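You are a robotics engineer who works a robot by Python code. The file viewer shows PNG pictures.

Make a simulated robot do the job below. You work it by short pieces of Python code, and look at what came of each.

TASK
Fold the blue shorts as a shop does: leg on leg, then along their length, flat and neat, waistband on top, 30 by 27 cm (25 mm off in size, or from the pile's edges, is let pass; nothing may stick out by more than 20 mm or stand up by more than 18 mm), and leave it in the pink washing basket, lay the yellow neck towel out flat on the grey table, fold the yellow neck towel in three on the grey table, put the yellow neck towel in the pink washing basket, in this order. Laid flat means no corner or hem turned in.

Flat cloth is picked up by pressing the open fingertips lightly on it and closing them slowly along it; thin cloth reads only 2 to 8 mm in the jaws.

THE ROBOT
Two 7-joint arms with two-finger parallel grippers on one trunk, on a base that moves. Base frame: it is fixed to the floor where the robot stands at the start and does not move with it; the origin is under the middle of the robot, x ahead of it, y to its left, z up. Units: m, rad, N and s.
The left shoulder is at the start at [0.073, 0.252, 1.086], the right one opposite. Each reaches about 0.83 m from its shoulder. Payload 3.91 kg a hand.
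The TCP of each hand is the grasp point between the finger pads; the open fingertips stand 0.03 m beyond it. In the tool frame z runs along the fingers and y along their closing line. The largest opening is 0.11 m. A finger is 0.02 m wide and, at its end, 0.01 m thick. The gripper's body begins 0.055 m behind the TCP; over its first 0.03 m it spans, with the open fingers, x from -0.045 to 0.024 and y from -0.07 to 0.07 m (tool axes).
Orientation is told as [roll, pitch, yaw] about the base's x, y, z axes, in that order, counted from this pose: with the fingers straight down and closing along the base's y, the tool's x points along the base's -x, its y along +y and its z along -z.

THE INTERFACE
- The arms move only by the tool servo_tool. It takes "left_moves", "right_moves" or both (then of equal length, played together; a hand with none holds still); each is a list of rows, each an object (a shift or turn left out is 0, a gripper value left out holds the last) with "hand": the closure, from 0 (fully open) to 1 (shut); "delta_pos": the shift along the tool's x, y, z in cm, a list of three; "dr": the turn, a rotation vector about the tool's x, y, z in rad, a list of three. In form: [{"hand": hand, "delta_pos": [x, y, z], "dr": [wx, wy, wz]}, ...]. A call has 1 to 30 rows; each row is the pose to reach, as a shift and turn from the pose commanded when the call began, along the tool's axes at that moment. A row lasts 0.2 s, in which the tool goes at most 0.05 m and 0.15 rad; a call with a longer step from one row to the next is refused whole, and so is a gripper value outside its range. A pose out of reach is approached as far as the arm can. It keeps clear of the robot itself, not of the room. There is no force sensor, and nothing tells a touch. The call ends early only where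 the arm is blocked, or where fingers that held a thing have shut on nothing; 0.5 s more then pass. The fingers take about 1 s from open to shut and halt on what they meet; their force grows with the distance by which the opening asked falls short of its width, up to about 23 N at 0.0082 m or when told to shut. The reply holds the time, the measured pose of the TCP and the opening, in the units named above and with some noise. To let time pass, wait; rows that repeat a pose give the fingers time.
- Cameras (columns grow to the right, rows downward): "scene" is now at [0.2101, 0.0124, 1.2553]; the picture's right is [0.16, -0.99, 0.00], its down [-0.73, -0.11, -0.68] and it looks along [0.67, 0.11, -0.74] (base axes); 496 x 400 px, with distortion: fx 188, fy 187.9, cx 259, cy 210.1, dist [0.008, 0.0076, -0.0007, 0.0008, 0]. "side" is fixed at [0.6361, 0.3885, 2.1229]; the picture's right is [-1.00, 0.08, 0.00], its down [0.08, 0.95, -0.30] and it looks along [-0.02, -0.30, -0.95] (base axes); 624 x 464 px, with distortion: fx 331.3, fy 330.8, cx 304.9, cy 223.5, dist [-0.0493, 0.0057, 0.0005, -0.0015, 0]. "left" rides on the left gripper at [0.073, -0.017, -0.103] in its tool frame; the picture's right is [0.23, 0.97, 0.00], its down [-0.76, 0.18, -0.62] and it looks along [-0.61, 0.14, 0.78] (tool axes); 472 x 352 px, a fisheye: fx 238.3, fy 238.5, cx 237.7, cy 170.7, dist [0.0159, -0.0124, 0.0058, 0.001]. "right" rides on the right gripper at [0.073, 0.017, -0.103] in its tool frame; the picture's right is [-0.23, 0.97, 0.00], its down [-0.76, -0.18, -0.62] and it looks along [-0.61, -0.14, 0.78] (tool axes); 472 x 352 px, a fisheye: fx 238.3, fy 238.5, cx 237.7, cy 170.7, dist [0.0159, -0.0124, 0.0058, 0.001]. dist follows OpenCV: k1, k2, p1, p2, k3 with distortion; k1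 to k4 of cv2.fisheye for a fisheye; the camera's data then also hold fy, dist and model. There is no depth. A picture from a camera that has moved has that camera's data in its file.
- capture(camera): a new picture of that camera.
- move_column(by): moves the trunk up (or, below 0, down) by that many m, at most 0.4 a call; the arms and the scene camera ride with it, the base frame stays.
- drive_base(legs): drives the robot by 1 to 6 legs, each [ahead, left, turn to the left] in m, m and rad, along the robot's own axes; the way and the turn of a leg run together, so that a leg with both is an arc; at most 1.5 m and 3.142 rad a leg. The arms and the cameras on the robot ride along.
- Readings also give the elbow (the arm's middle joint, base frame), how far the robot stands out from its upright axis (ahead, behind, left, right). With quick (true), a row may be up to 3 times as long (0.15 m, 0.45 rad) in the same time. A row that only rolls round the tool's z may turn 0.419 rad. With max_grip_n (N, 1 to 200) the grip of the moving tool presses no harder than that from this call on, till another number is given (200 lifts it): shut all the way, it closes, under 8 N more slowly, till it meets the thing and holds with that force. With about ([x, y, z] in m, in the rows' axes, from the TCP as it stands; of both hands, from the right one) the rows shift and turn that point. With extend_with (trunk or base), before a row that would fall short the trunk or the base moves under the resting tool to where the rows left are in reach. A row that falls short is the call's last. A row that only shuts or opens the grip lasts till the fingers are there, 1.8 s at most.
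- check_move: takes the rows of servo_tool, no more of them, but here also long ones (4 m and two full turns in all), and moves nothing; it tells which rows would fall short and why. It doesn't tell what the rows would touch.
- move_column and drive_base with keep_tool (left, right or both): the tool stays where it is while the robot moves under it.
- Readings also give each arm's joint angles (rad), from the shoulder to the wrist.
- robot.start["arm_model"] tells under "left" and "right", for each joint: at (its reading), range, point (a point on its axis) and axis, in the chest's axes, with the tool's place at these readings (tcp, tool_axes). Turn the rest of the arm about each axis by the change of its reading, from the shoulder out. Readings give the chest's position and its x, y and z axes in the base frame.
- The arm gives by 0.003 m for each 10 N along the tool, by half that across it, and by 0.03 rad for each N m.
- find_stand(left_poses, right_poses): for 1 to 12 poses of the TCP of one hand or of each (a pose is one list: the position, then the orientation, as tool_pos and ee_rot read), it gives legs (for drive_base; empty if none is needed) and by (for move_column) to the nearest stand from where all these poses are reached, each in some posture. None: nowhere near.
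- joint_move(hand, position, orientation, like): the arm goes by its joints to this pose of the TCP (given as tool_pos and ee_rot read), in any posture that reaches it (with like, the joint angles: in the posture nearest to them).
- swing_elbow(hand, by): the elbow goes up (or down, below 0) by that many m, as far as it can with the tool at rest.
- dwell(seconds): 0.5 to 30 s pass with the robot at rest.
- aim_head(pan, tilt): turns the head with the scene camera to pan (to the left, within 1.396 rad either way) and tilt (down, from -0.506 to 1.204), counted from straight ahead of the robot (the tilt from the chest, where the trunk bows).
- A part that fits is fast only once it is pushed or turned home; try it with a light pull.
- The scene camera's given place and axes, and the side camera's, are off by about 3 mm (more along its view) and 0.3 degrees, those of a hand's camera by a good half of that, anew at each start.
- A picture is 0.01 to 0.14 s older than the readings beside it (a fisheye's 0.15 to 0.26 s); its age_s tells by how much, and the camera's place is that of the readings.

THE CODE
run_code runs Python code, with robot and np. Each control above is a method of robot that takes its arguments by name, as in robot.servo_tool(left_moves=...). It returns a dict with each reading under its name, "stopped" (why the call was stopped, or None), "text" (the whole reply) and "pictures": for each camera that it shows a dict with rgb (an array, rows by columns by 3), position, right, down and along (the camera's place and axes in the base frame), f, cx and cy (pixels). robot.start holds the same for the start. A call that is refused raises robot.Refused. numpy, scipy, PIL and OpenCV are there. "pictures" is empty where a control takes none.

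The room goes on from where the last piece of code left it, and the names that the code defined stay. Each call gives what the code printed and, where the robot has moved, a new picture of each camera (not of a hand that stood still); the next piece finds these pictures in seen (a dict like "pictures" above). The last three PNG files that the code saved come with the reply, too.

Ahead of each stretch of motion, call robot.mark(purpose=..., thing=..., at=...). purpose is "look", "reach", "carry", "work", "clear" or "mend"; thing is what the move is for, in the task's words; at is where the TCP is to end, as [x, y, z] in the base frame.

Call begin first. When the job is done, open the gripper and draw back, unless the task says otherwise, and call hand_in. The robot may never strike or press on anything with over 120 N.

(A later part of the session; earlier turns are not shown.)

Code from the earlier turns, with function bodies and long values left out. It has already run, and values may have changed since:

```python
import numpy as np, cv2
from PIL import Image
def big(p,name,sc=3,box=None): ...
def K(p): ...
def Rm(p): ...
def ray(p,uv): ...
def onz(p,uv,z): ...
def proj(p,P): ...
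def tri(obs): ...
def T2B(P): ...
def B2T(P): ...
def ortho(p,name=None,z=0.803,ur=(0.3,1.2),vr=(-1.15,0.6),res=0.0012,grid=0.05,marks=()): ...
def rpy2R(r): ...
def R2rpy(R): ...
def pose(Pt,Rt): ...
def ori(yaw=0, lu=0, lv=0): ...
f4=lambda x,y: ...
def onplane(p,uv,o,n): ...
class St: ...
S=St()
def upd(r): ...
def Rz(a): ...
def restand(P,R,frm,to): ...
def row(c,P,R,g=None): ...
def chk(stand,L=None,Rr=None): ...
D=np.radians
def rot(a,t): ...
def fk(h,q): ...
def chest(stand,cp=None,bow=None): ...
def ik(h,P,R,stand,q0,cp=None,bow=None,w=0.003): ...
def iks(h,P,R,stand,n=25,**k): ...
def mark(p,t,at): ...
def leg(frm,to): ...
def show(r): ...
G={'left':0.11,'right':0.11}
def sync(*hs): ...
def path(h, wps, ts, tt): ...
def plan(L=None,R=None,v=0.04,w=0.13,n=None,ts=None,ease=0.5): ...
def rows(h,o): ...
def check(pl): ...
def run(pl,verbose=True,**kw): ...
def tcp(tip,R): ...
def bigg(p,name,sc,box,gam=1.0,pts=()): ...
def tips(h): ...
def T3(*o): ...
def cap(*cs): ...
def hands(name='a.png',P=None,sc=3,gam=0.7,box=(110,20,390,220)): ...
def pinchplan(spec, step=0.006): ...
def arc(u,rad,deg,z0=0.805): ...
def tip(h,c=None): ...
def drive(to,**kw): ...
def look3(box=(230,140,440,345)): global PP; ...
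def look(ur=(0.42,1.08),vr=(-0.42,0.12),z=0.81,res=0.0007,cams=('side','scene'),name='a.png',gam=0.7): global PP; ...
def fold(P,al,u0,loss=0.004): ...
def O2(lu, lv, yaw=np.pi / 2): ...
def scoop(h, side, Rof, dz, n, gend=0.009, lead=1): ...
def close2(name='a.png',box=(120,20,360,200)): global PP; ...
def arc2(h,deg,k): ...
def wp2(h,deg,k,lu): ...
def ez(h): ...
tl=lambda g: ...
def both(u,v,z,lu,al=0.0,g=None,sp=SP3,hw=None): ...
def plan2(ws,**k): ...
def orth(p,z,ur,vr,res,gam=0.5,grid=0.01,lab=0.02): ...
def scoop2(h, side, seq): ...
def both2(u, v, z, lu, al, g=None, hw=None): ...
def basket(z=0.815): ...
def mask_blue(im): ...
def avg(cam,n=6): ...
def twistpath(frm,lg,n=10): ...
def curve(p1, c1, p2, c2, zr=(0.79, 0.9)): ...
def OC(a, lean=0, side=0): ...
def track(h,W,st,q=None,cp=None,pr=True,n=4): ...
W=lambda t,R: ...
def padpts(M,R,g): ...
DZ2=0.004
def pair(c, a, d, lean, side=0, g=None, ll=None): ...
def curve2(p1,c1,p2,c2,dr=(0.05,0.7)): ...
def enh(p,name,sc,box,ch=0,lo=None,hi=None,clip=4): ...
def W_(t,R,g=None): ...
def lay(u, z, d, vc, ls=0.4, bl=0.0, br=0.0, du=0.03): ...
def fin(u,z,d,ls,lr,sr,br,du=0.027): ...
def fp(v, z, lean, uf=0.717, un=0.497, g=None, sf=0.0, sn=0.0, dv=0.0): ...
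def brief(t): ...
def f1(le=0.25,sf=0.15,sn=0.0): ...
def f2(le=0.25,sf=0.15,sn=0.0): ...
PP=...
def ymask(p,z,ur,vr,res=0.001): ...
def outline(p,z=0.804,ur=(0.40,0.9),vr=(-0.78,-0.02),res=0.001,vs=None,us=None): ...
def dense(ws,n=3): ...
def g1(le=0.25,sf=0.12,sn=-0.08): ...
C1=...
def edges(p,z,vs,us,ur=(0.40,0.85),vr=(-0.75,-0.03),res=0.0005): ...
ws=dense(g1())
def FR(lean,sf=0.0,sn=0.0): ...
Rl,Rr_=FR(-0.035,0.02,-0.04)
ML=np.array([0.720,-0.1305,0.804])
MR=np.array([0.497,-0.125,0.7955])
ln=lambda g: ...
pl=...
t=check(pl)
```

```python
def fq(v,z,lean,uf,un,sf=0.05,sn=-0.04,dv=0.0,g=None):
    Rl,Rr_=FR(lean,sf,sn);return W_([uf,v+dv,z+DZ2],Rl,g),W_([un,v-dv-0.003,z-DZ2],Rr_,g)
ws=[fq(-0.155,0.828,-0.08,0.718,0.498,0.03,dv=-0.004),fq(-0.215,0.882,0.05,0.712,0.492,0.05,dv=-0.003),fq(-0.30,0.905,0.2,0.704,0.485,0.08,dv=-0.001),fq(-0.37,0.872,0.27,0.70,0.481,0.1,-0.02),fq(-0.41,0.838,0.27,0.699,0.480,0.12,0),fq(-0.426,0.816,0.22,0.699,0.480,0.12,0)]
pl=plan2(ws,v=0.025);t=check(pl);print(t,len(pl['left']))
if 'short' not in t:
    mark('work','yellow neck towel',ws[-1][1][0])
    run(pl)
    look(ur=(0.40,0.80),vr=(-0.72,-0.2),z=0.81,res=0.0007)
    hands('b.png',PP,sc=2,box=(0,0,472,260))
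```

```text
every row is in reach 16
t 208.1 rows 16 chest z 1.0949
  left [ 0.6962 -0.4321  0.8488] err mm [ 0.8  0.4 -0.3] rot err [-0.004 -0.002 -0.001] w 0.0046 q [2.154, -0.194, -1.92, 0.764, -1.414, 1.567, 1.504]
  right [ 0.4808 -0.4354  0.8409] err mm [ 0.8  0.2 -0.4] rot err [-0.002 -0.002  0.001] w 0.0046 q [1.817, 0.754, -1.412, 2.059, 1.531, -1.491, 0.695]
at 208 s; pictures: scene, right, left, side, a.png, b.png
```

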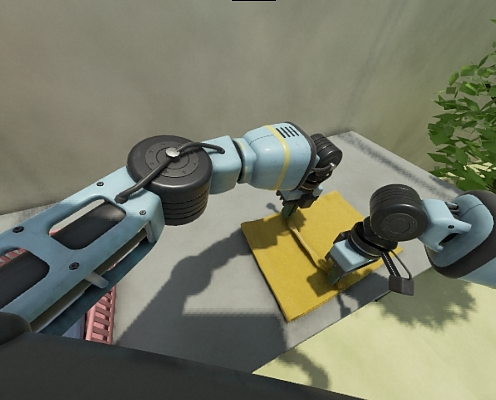

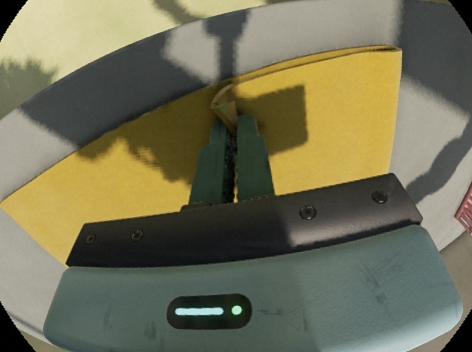

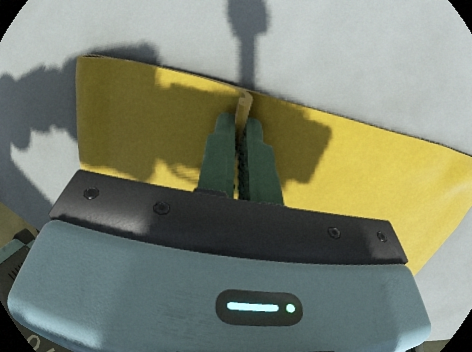

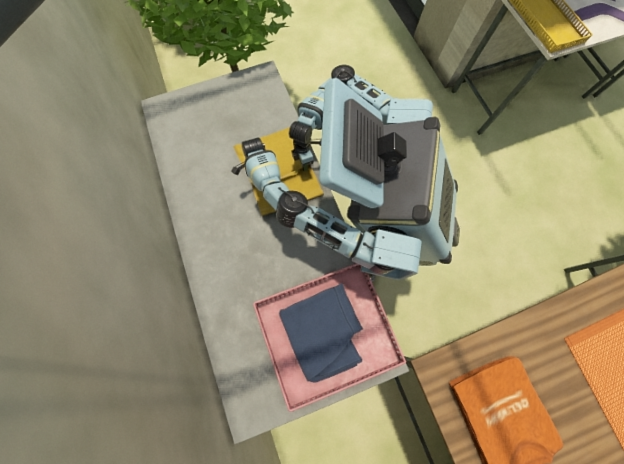

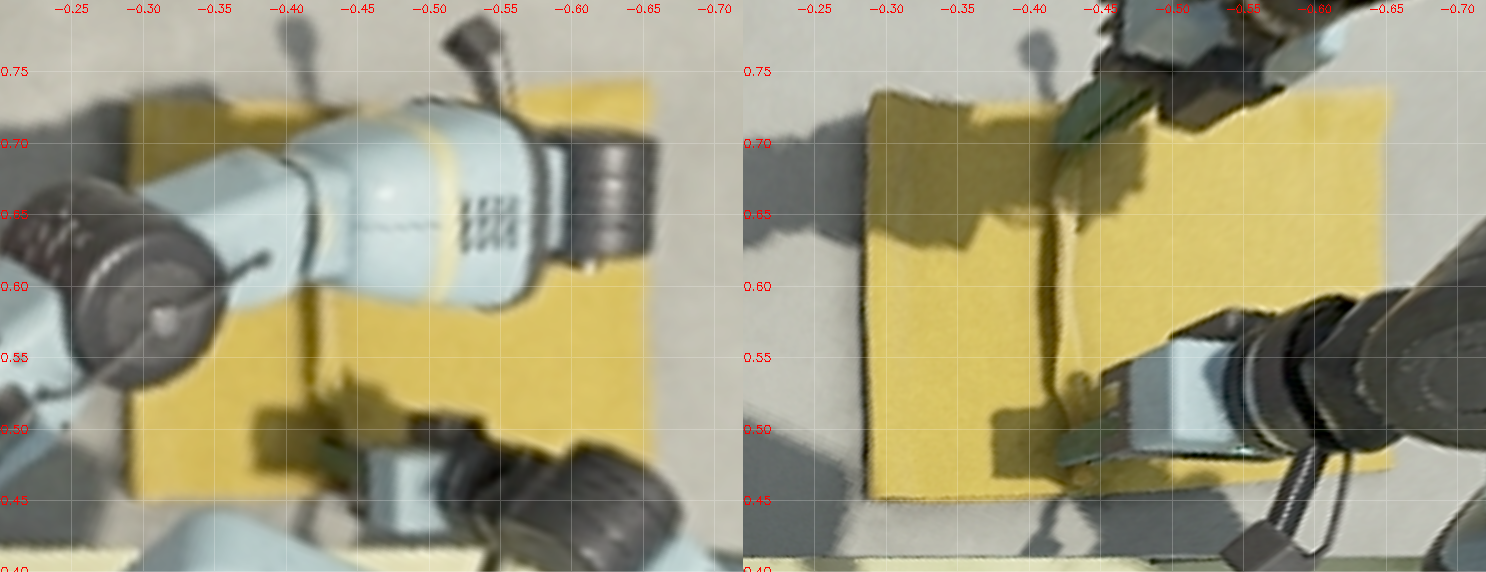

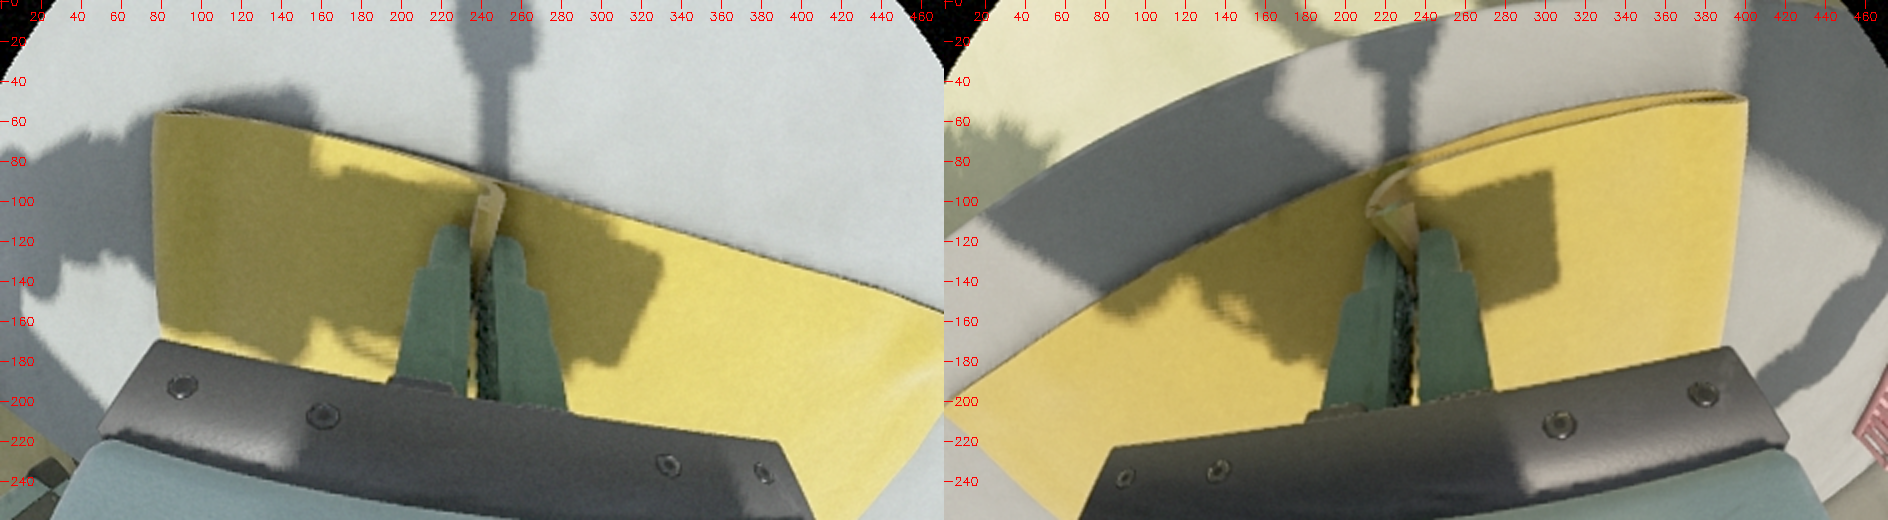

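```python
G['left']=0.0046;G['right']=0.0046
gs=[0.013,0.025,0.04,0.052,0.056];ls=[0.2,0.14,0.08,0.04,0.03]
pl={'left':scoop2('left',-1,[(g,g,FR(l,0.12,0)[0]) for g,l in zip(gs,ls)]),'right':scoop2('right',1,[(g,g,FR(l,0.12,0)[1]) for g,l in zip(gs,ls)])}
sh=[np.array([0,-0.004*min(1,(i+1)/2),0]) for i in range(5)]
pl={h:[(P+s,R,g) for (P,R,g),s in zip(o,sh)] for h,o in pl.items()}
t=check(pl);print(t)
if 'short' not in t:
    mark('clear','yellow neck towel',pl['right'][-1][0])
    run(pl)
    look(ur=(0.40,0.80),vr=(-0.72,-0.2),z=0.81,res=0.0007)
    hands('b.png',PP,sc=4,box=(150,50,340,200))
```

```text
every row is in reach
t 209.8 rows 5 chest z 1.0949
  left [ 0.6966 -0.4557  0.8495] err mm [1.1 0.9 0.1] rot err [ 0.001 -0.     0.   ] w 0.0564 q [2.161, -0.134, -1.88, 0.864, -1.443, 1.398, 1.569]
  right [ 0.4806 -0.4588  0.8416] err mm [ 0.6  0.9 -0. ] rot err [ 0.    -0.     0.002] w 0.0564 q [1.869, 0.737, -1.463, 2.079, 1.412, -1.588, 0.744]
at 210 s; pictures: scene, right, left, side, a.png, b.png
```

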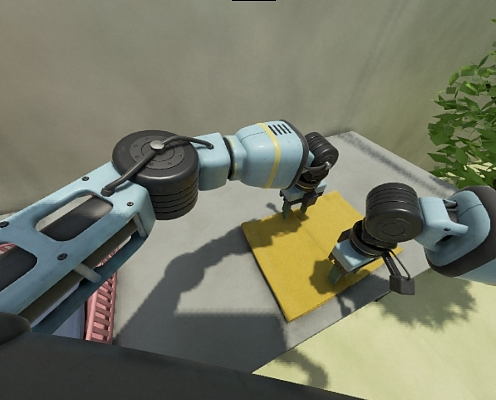

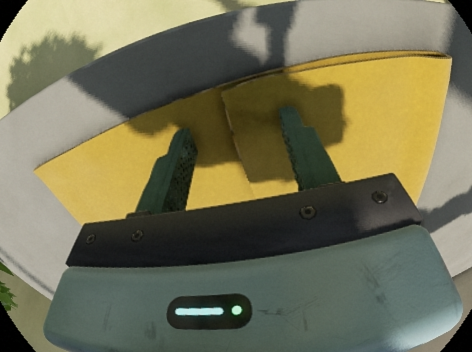

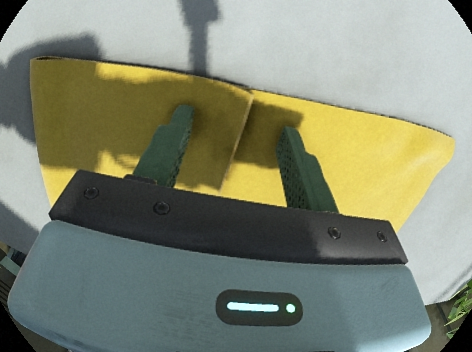

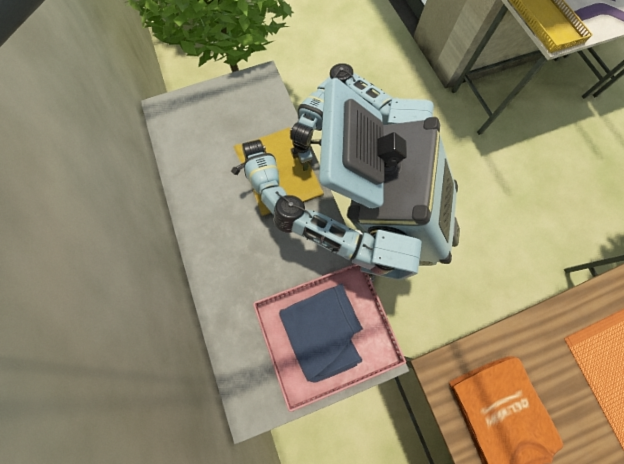

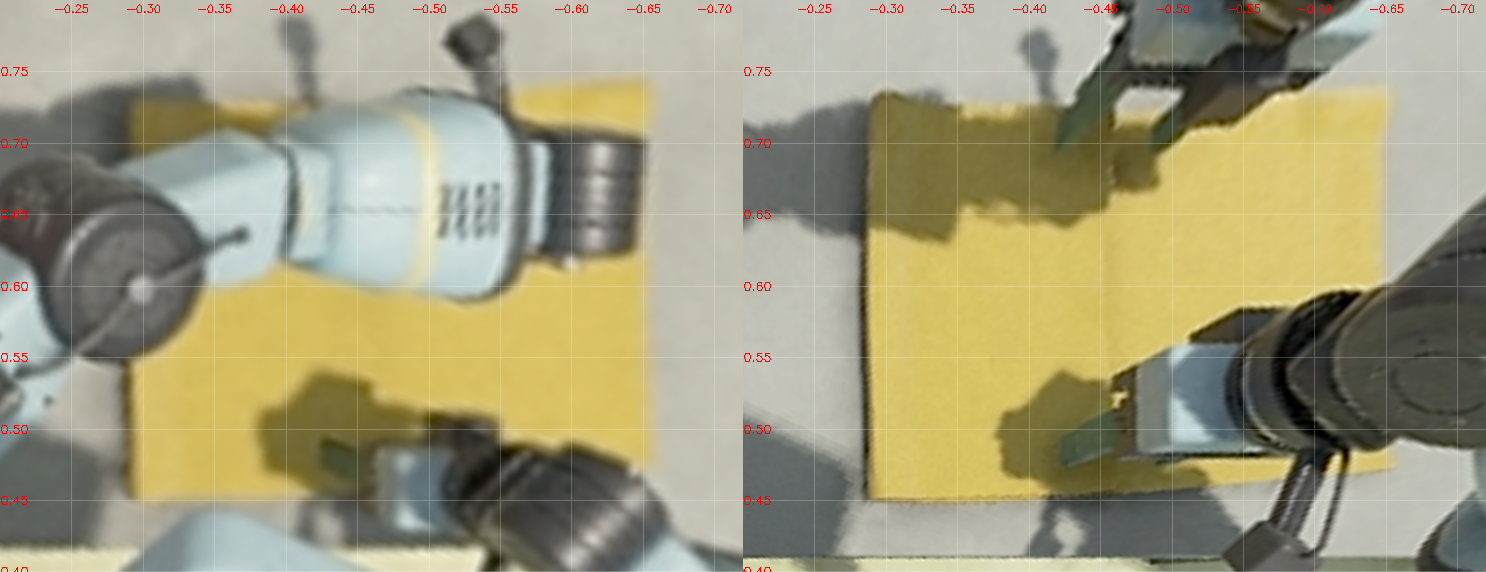

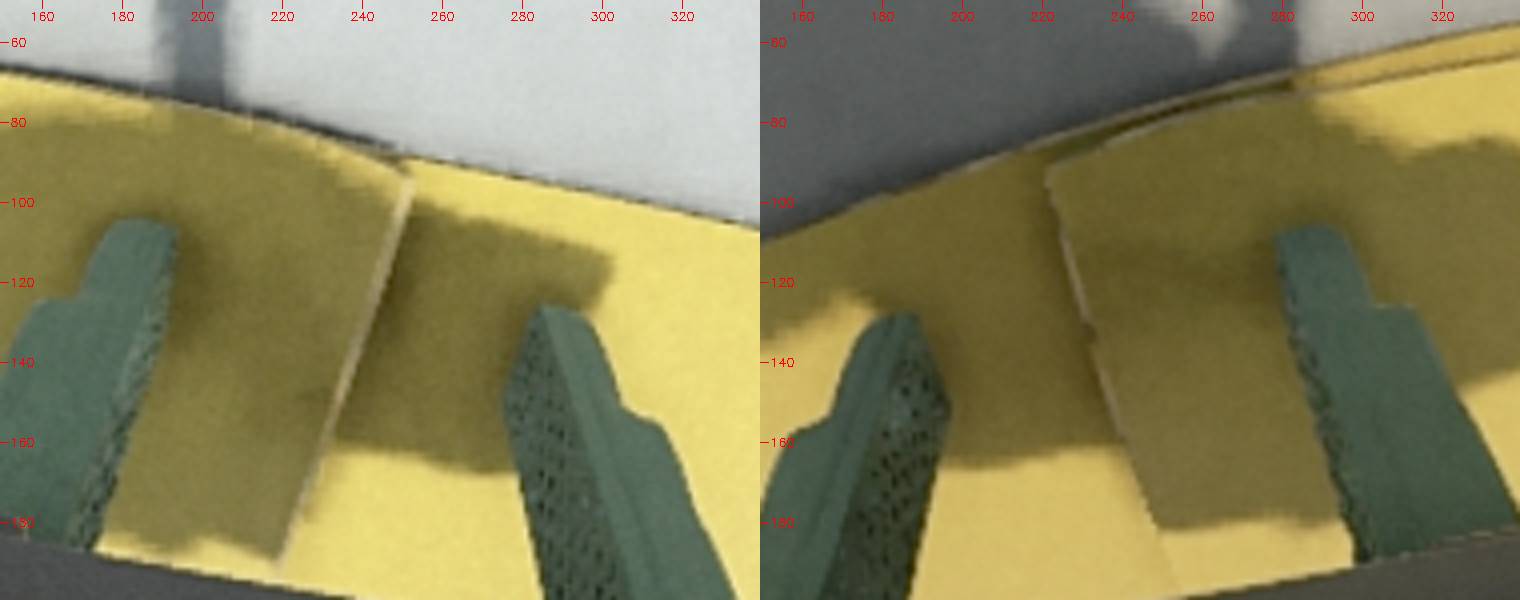

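```python
def g2(le=0.22):
    return [fq(-0.56,0.87,0,0.71,0.49,0.12,0),fq(-0.637,0.86,0,0.72,0.50,0.12,0),fq(-0.639,0.80,0.035,0.72,0.50,0.12,0),fq(-0.62,0.80,0.12,0.72,0.50,0.12,0),fq(-0.55,0.882,-0.05,0.712,0.492,0.1,0),fq(-0.465,0.905,-0.15,0.704,0.485,0.08,-0.02),fq(-0.39,0.875,-le,0.70,0.478,0.05,-0.06),fq(-0.33,0.822,-le,0.702,0.476,0.03,-0.08),fq(-0.30,0.825,-0.03,0.702,0.476,0.03,-0.08),fq(-0.305,0.805,-0.1,0.70,0.48,0.03,-0.08)]
for hd,bu,v0 in((-34,0.205,-0.25),(-34,0.19,-0.25),(-28,0.185,-0.29)):
    out=[]
    for v in v0+np.array([-0.03,-0.015,0,0.015,0.03]):
        ws=dense(g2());out.append('%.3f: %s'%(v,brief(chk([bu,v,D(hd)],[w[0][:2] for w in ws],[w[1][:2] for w in ws]))))
    print(hd,bu,' || '.join(out))
print(S.base)
```

```text
-34 0.205 -0.280: right 22  0.018 || -0.265: ok || -0.250: ok || -0.235: left 4, 5, 6, 7, 8, 9, 10  0.008 || -0.220: left 4, 5, 6, 7, 8, 9, 10  0.023
-34 0.19 -0.280: right 22, 23, 27, 28  0.026 || -0.265: ok || -0.250: left 7, 8, 9, 10  0.02 || -0.235: left 4, 5, 6, 7, 8, 9, 10  0.012 || -0.220: left 4, 5, 6, 7, 8, 9, 10  0.026
-28 0.185 -0.320: right 21, 22, 23, 24, 25, 26, 27, 28  0.008 || -0.305: right 22  0.018 || -0.290: left 6, 7, 8, 9, 10  0.008 || -0.275: left 4, 5, 6, 7, 8, 9, 10  0.015 || -0.260: left 3, 4, 5, 6, 7, 8, 9, 10  0.004
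[ 0.2049543  -0.08844927 -0.588     ]
at 210 s; pictures: scene, side
```

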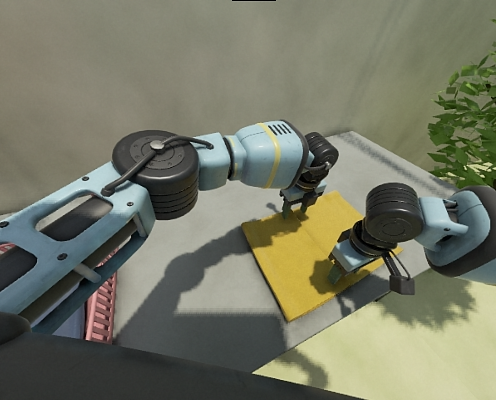

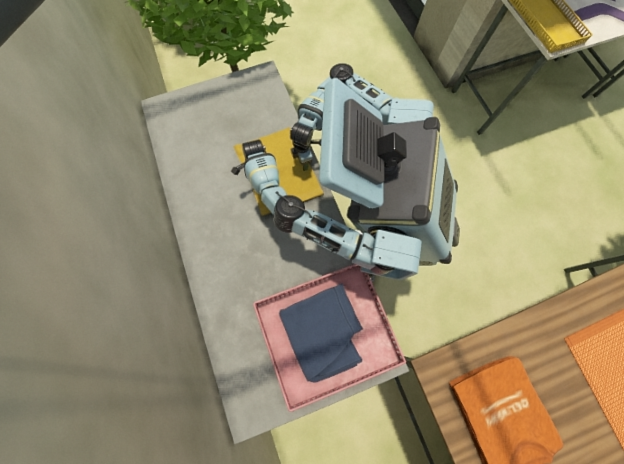

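```python
ws=[fq(-0.455,0.865,0.035,0.703,0.487,0.1,0,g=0.043)]
pl=plan2(ws,v=0.03);t=check(pl);print(t,len(pl['left']))
if 'short' not in t:
    mark('reach','yellow neck towel',fq(-0.639,0.80,0.035,0.72,0.50)[1][0])
    r=run(pl)
    if not r['stopped']:
        r=drive([0.217,-0.262,D(-34.5)])
        C4={c:avg(c,3) for c in('left','right','scene','side')}
        hands('b.png',C4,sc=2,box=(0,0,472,240))
        print('left');edges(C4['left'],0.806,[-0.3,-0.35,-0.4,-0.45,-0.5,-0.55,-0.6,-0.64],[0.735,0.72,0.70,0.68])
        print('right');edges(C4['right'],0.80,[-0.3,-0.35,-0.4,-0.45,-0.5,-0.55,-0.6,-0.65],[0.485,0.5,0.52,0.54])
        ws=dense(g2());print(brief(chk(S.base,[w[0][:2] for w in ws[2:]],[w[1][:2] for w in ws[2:]])))
```

```text
every row is in reach 2
t 210.7 rows 2 chest z 1.0944
  left [ 0.7007 -0.4554  0.8982] err mm [ 0.7  0.7 -0.6] rot err [-0.002  0.006 -0.002] w 0.0434 q [2.232, -0.122, -1.829, 0.852, -1.395, 1.477, 1.532]
  right [ 0.488  -0.4586  0.8908] err mm [ 1.   0.5 -0.2] rot err [-0.004 -0.002 -0.   ] w 0.0434 q [1.965, 0.717, -1.412, 2.068, 1.527, -1.656, 0.756]
t 212.8 stopped None base [ 0.2209 -0.2632 -0.601 ] chest [0.3381, -0.2098, 1.0945]
  left [ 0.7078 -0.6381  0.8983] rpy [-0.033  0.096  3.12 ] w 0.0434 q [2.232, -0.124, -1.829, 0.848, -1.395, 1.478, 1.531]
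  right [ 0.4945 -0.6373  0.8906] rpy [ 0.031 -0.001 -0.016] w 0.0434 q [1.963, 0.717, -1.412, 2.068, 1.527, -1.656, 0.756]
[]
left
  v -0.300: u 0.4420-0.5895
  v -0.350: u 0.5230-0.7265
  v -0.400: u 0.5315-0.7255
  v -0.450: u 0.5855-0.7255
  v -0.500: u 0.6070-0.7280
  v -0.550: u 0.6080-0.7340
  v -0.600: u 0.7020-0.7410
  v -0.640: u 0.6060-0.7440
  u 0.735: v -0.5565..-0.6535
  u 0.720: v -0.3460..-0.6530
  u 0.700: v -0.3420..-0.6520
  u 0.680: v -0.3370..-0.6515
right
  v -0.300: u 0.6425-0.7440
  v -0.350: u 0.5280-0.7270
  v -0.400: u 0.4500-0.7140
  v -0.450: u 0.4530-0.6475
  v -0.500: u 0.4555-0.6270
  v -0.550: u 0.4600-0.6250
  v -0.600: u 0.4650-0.5135
  v -0.650: u 0.4690-0.6205
  u 0.485: v -0.3615..-0.6620
  u 0.500: v -0.3580..-0.6605
  u 0.520: v -0.3530..-0.6595
  u 0.540: v -0.3460..-0.6590
ok
at 213 s; pictures: scene, right, left, side, b.png
```

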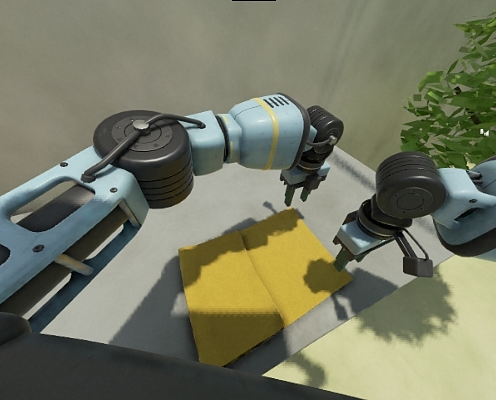

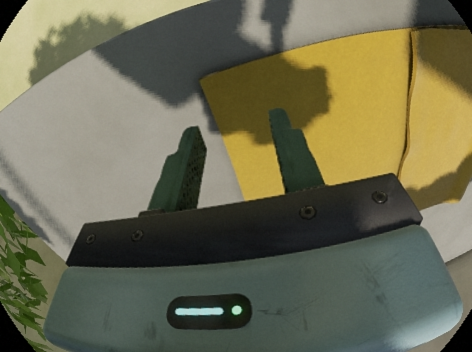

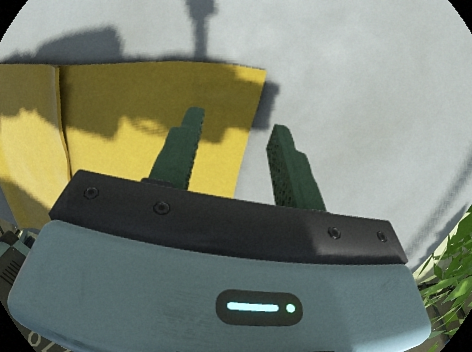

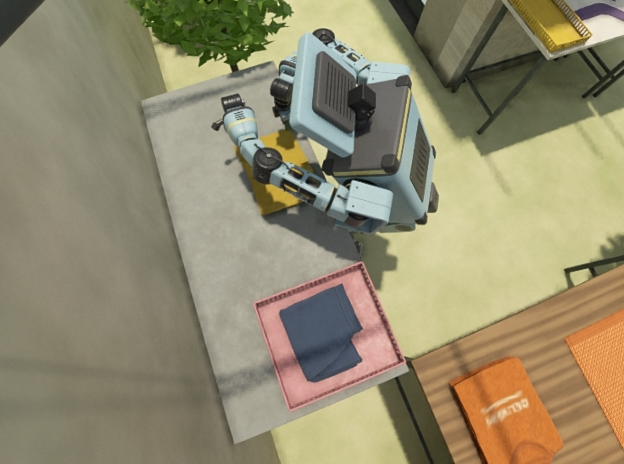

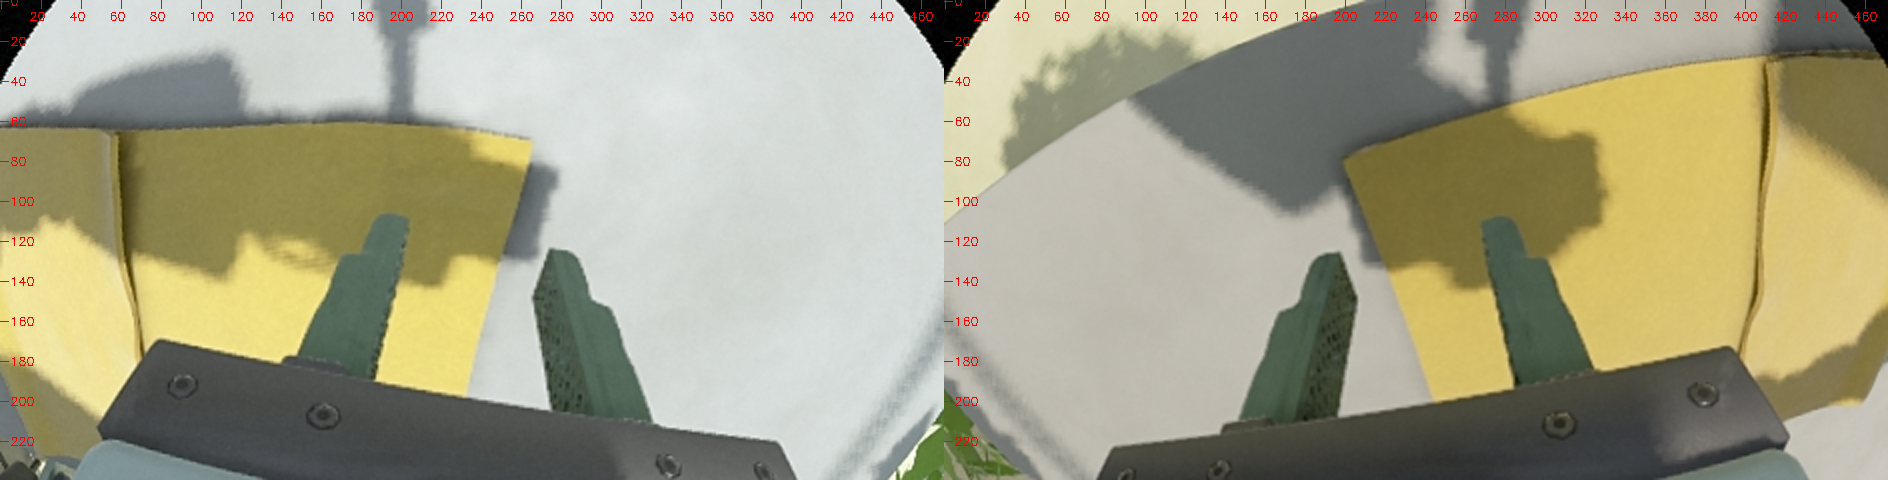

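```python
Rl,Rr_=FR(0.065,0.06,0.0)
ML=np.array([0.720,-0.640,0.8045]);MR=np.array([0.494,-0.648,0.796])
pl=plan(L=[W_(ML+[0,0,0.015],Rl,0.04),W_(ML,Rl,0.04)],R=[W_(MR+[0,0,0.015],Rr_,0.04),W_(MR,Rr_,0.04)],v=0.02,ts=[0.65,1]);t=check(pl);print(t,len(pl['left']))
if 'short' not in t:
    run(pl)
    C2=cap('left','right');hands('b.png',C2,sc=4,box=(150,60,330,200))
```

```text
every row is in reach 4
t 214.1 rows 4 chest z 1.0947
  left [ 0.7179 -0.6422  0.8365] err mm [-0.3 -0.3  2.1] rot err [-0.004 -0.003  0.002] w 0.0403 q [2.098, -0.209, -1.861, 0.625, -1.414, 1.447, 1.426]
  right [ 0.4943 -0.6497  0.8273] err mm [0.3 0.3 1.4] rot err [0.001 0.    0.002] w 0.0403 q [1.84, 0.747, -1.459, 2.016, 1.415, -1.552, 0.654]
at 214 s; pictures: scene, right, left, side, b.png
```

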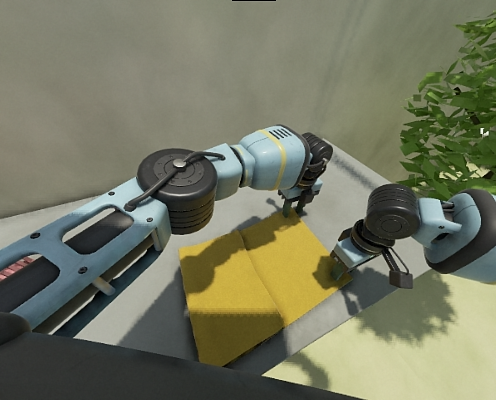

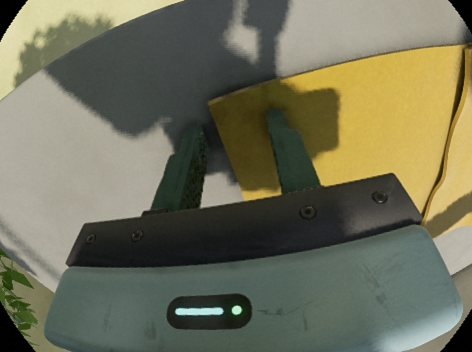

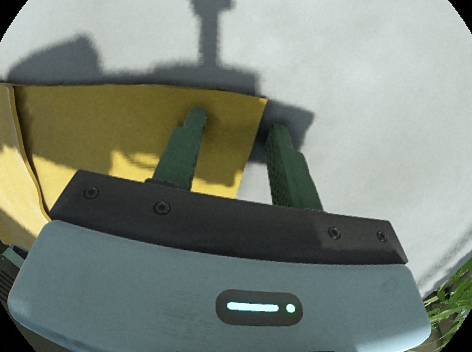

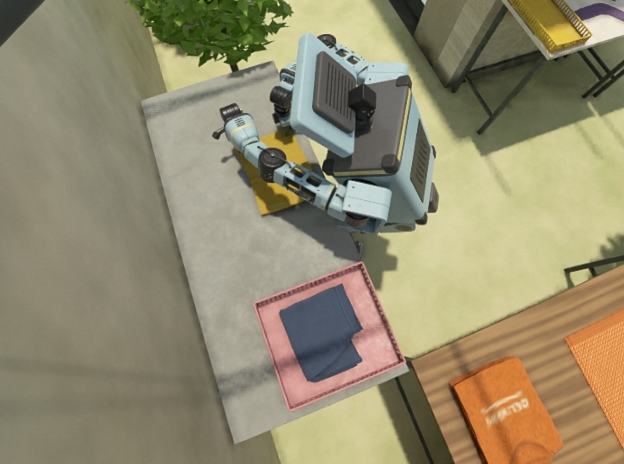

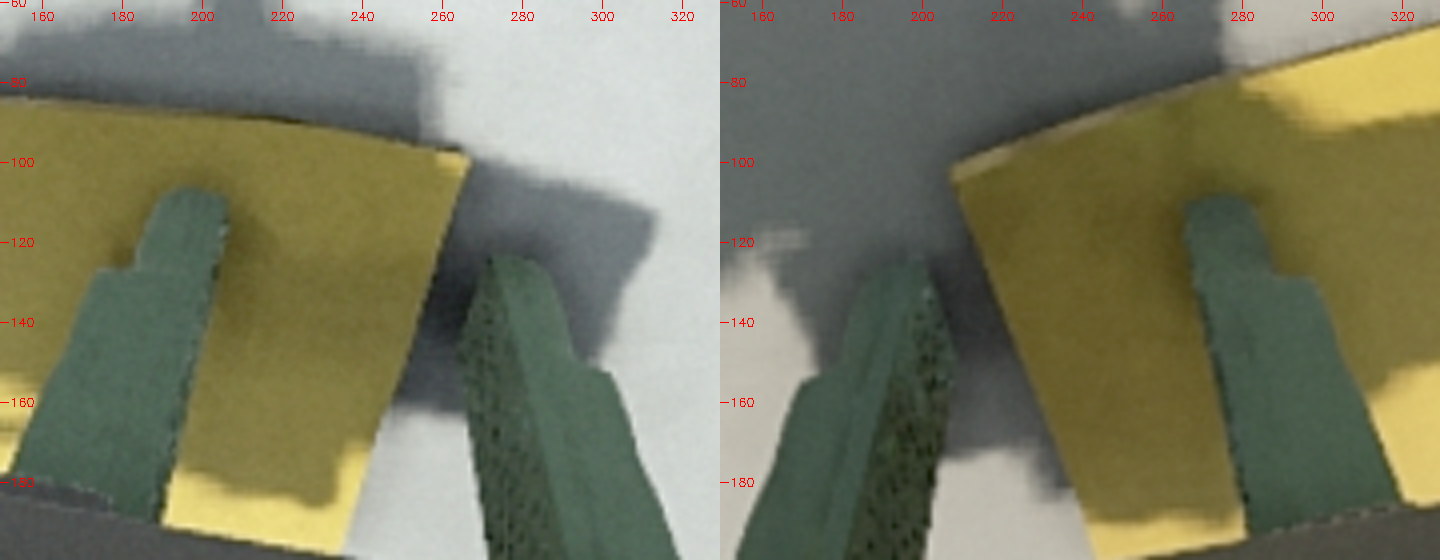

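```python
ln=lambda g:min(0.12,0.0026/g)
pl={'left':scoop('left',-1,lambda g:FR(ln(g),0.06,0)[0],-0.0003,6,gend=0.005,lead=0),'right':scoop('right',1,lambda g:FR(ln(g),0.06,0)[1],-0.001,6,gend=0.005,lead=0)}
t=check(pl);print(t)
if 'short' not in t:
    run(pl);print(tip('left'),tip('right'))
    C3=cap('left','right');hands('b.png',C3,sc=4,box=(150,60,330,200),gam=0.6)
ortho(C4['scene'],'a.png',z=0.808,ur=(0.42,0.78),vr=(-0.70,-0.25),res=0.0005)
outline(C4['scene'],z=0.808,vs=np.arange(-0.3,-0.65,-0.04))
```

```text
every row is in reach
t 216.2 rows 9 chest z 1.0945
  left [ 0.7177 -0.6263  0.8367] err mm [-0.5 -0.2  1.8] rot err [ 0.002 -0.001  0.005] w 0.0048 q [2.108, -0.187, -1.873, 0.674, -1.41, 1.497, 1.449]
  right [ 0.4946 -0.6338  0.8286] err mm [0.6 0.3 2.8] rot err [ 0.002 -0.002  0.001] w 0.0048 q [1.822, 0.738, -1.438, 2.025, 1.449, -1.529, 0.667]
[ 0.71948164 -0.62266375  0.80697837] [ 0.49464338 -0.63016846  0.79882304]
  v -0.300: u 0.467-0.736
  v -0.340: u 0.449-0.727
  v -0.380: u 0.451-0.726
  v -0.420: u 0.453-0.728
  v -0.460: u 0.455-0.721
  v -0.500: u 0.458-0.723
  v -0.540: u 0.462-0.728
  v -0.580: u 0.465-0.733
  v -0.620: u 0.469-0.737
  u 0.485: v -0.286..-0.655
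  u 0.525: v -0.286..-0.650
  u 0.565: v -0.285..-0.650
  u 0.605: v -0.284..-0.649
  u 0.645: v -0.285..-0.648
  u 0.685: v -0.288..-0.650
  u 0.725: v -0.290..-0.651
  area 0.09857900000000001
at 216 s; pictures: scene, right, left, side, b.png, a.png
```

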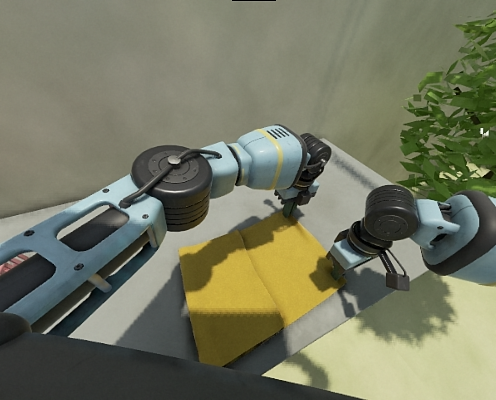

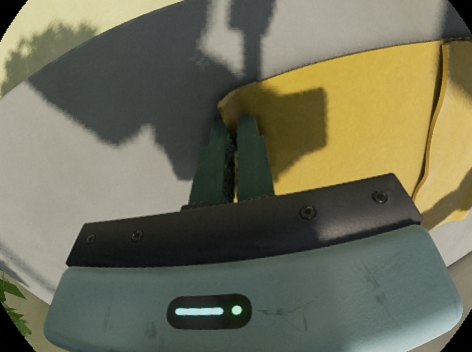

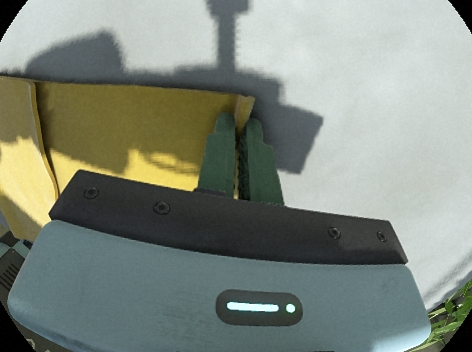

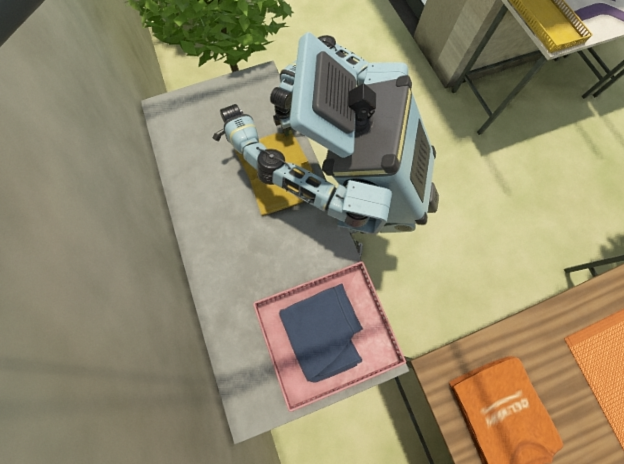

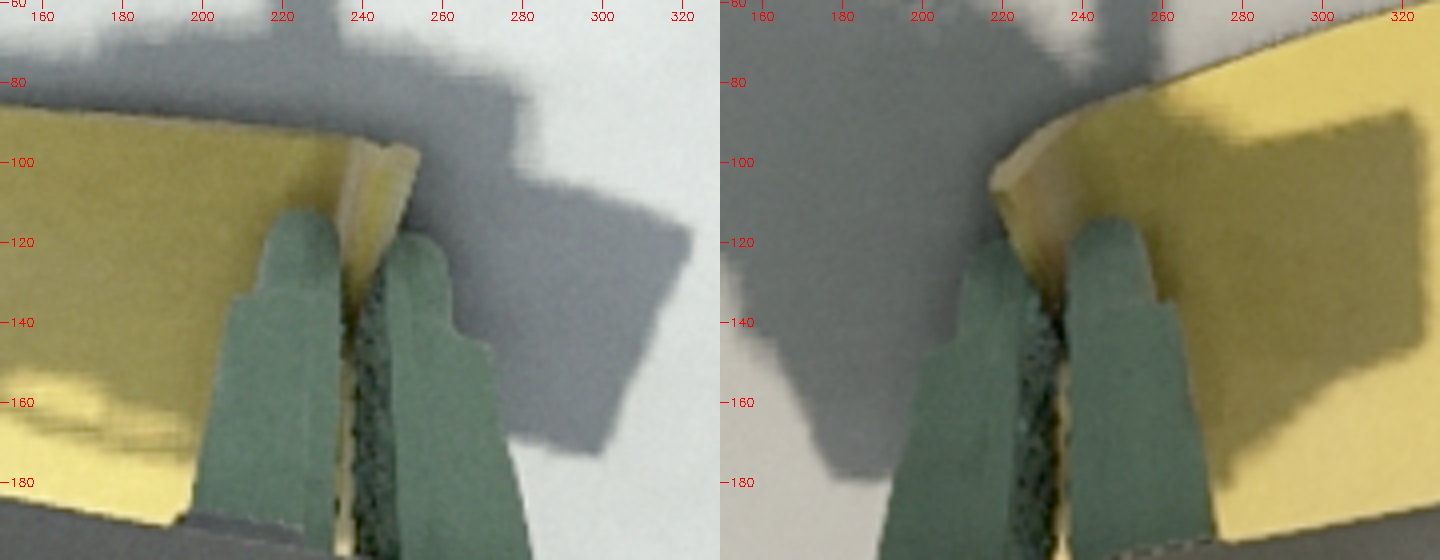

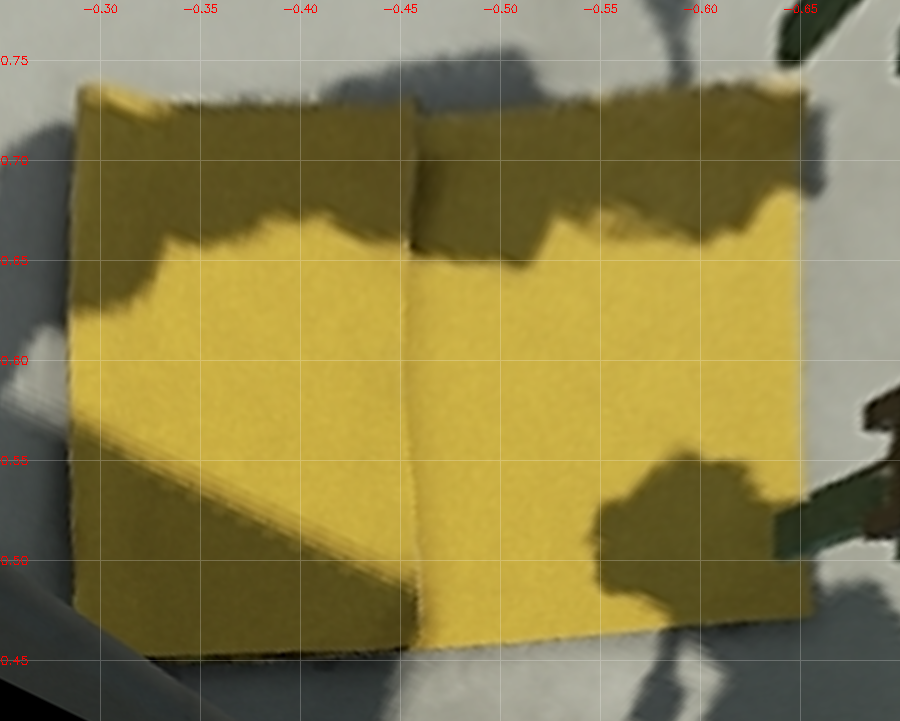

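```python
ws=[fq(-0.615,0.828,0.08,0.718,0.496,0.07,0,dv=0.002),fq(-0.555,0.885,-0.05,0.712,0.490,0.08,0,dv=0.002),fq(-0.465,0.912,-0.15,0.705,0.483,0.07,-0.02,dv=0.001),fq(-0.39,0.882,-0.22,0.701,0.479,0.05,-0.06,dv=0.001),fq(-0.345,0.846,-0.22,0.70,0.478,0.03,-0.08,dv=0.001),fq(-0.327,0.823,-0.2,0.70,0.478,0.03,-0.08,dv=0.001)]
pl=plan2(ws,v=0.025);t=check(pl);print(t,len(pl['left']))
if 'short' not in t:
    mark('work','yellow neck towel',ws[-1][1][0])
    run(pl)
    look(ur=(0.40,0.80),vr=(-0.6,-0.2),z=0.813,res=0.0007)
    hands('b.png',PP,sc=2,box=(0,0,472,260))
```

```text
every row is in reach 16
t 220.0 rows 16 chest z 1.0945
  left [ 0.6984 -0.3192  0.8558] err mm [-0.7  0.8 -0.6] rot err [ 0.    -0.003  0.003] w 0.0046 q [2.293, 1.031, -1.932, 2.257, -1.714, 1.168, 1.845]
  right [ 0.4805 -0.3246  0.8487] err mm [0.1 0.5 0.4] rot err [0.005 0.002 0.002] w 0.0046 q [2.011, -0.264, -1.669, 1.881, 1.536, -1.726, 1.564]
at 220 s; pictures: scene, right, left, side, a.png, b.png
```

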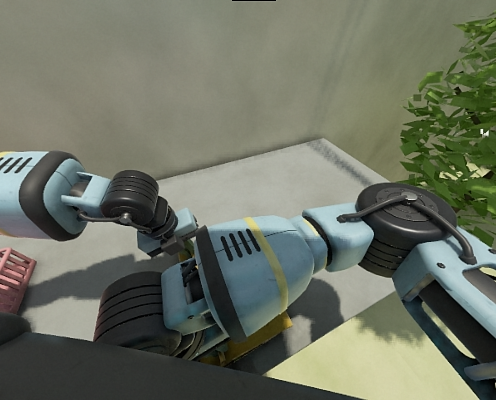

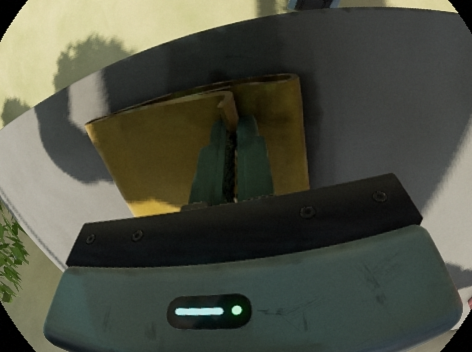

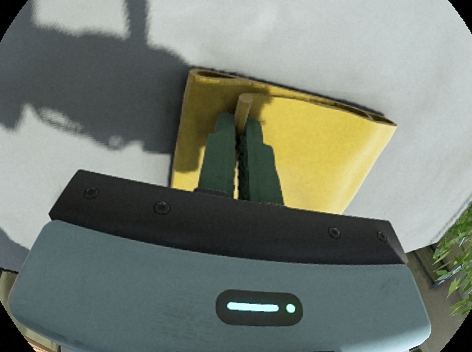

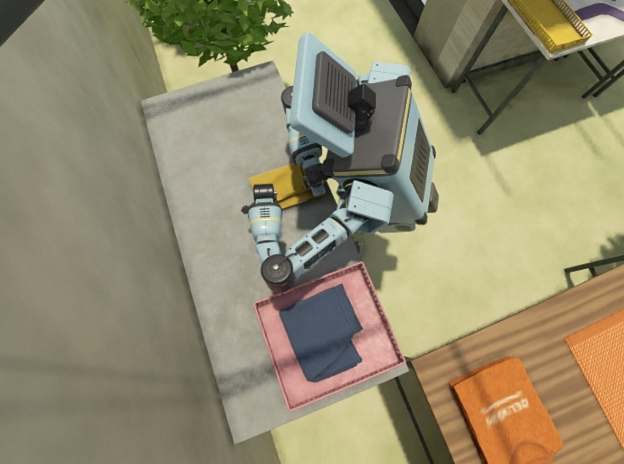

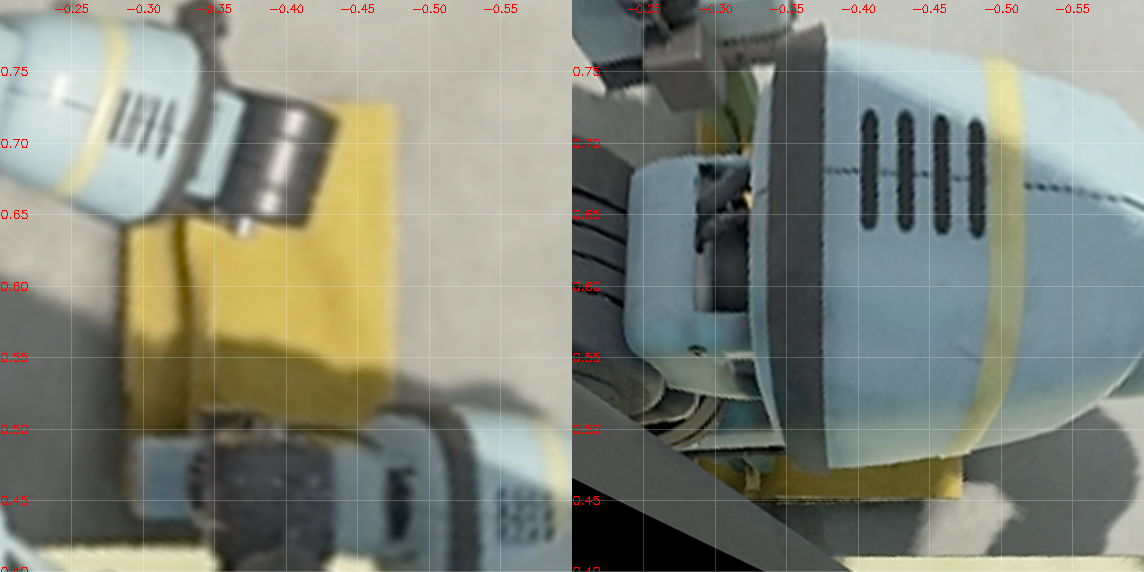

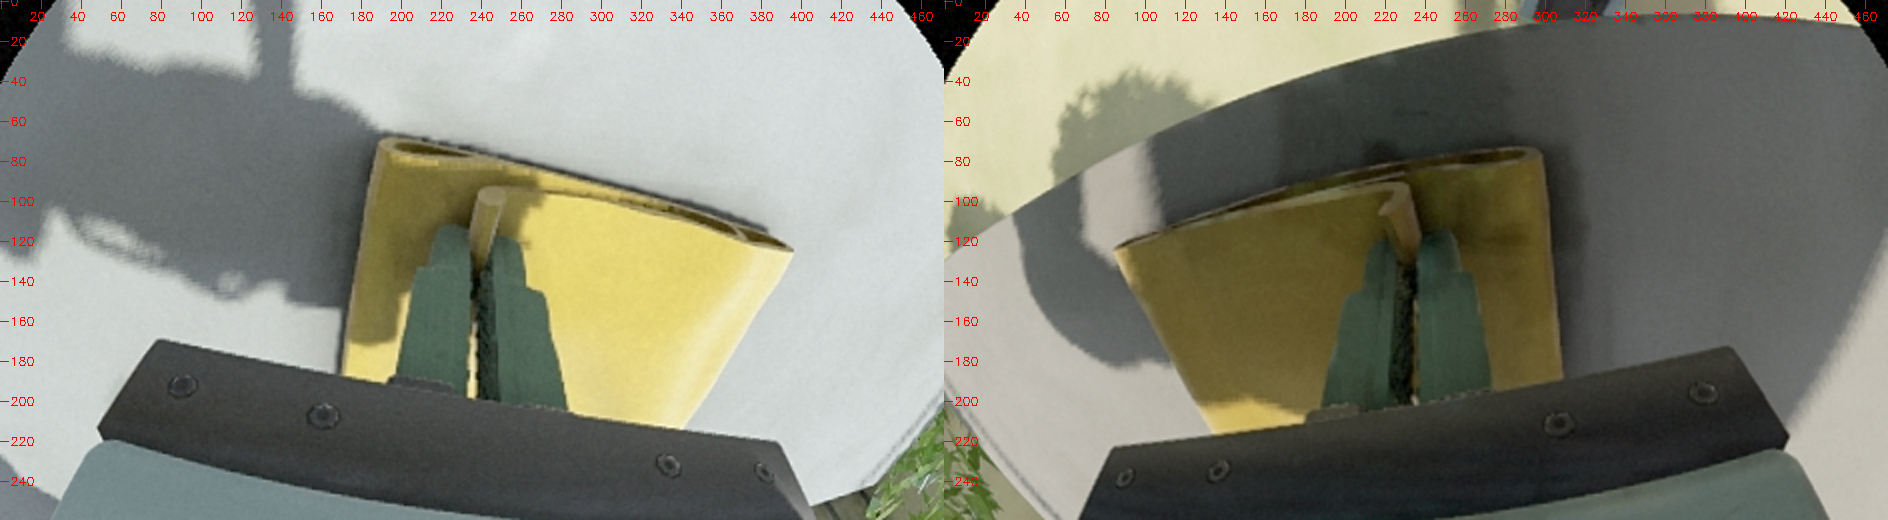

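```python
G['left']=0.0046;G['right']=0.0046
gs=[0.0,0.013,0.025,0.04,0.052,0.056];ls=[-0.19,-0.17,-0.12,-0.07,-0.04,-0.03]
pl={'left':scoop2('left',1,[(g,max(g,0.0046),FR(l,0.03,-0.08)[0]) for g,l in zip(gs,ls)]),'right':scoop2('right',-1,[(g,max(g,0.0046),FR(l,0.03,-0.08)[1]) for g,l in zip(gs,ls)])}
pl={h:[(P+np.array([0.001 if h=='left' else 0,0.004,0]),R,g) for (P,R,g) in o] for h,o in pl.items()}
t=check(pl);print(t)
if 'short' not in t:
    mark('clear','yellow neck towel',pl['right'][-1][0])
    run(pl)
    look(ur=(0.40,0.80),vr=(-0.6,-0.2),z=0.813,res=0.0007,cams=('side',))
    hands('b.png',PP,sc=3,box=(130,40,440,220),gam=0.6)
    Image.fromarray(bigg(PP['right'],None,4,(50,40,340,220),0.5)).save('c.png')
```

```text
every row is in reach
t 221.5 rows 6 chest z 1.0945
  left [ 0.6997 -0.2953  0.8563] err mm [-0.4  0.  -0.3] rot err [ 0.004 -0.     0.004] w 0.0559 q [2.321, 0.998, -1.95, 2.234, -1.639, 1.325, 1.831]
  right [ 0.4801 -0.3001  0.8487] err mm [-0.3  0.3  0.2] rot err [0.    0.    0.001] w 0.0559 q [1.953, -0.239, -1.628, 1.899, 1.501, -1.632, 1.545]
at 222 s; pictures: scene, right, left, side, a.png, b.png, c.png
```

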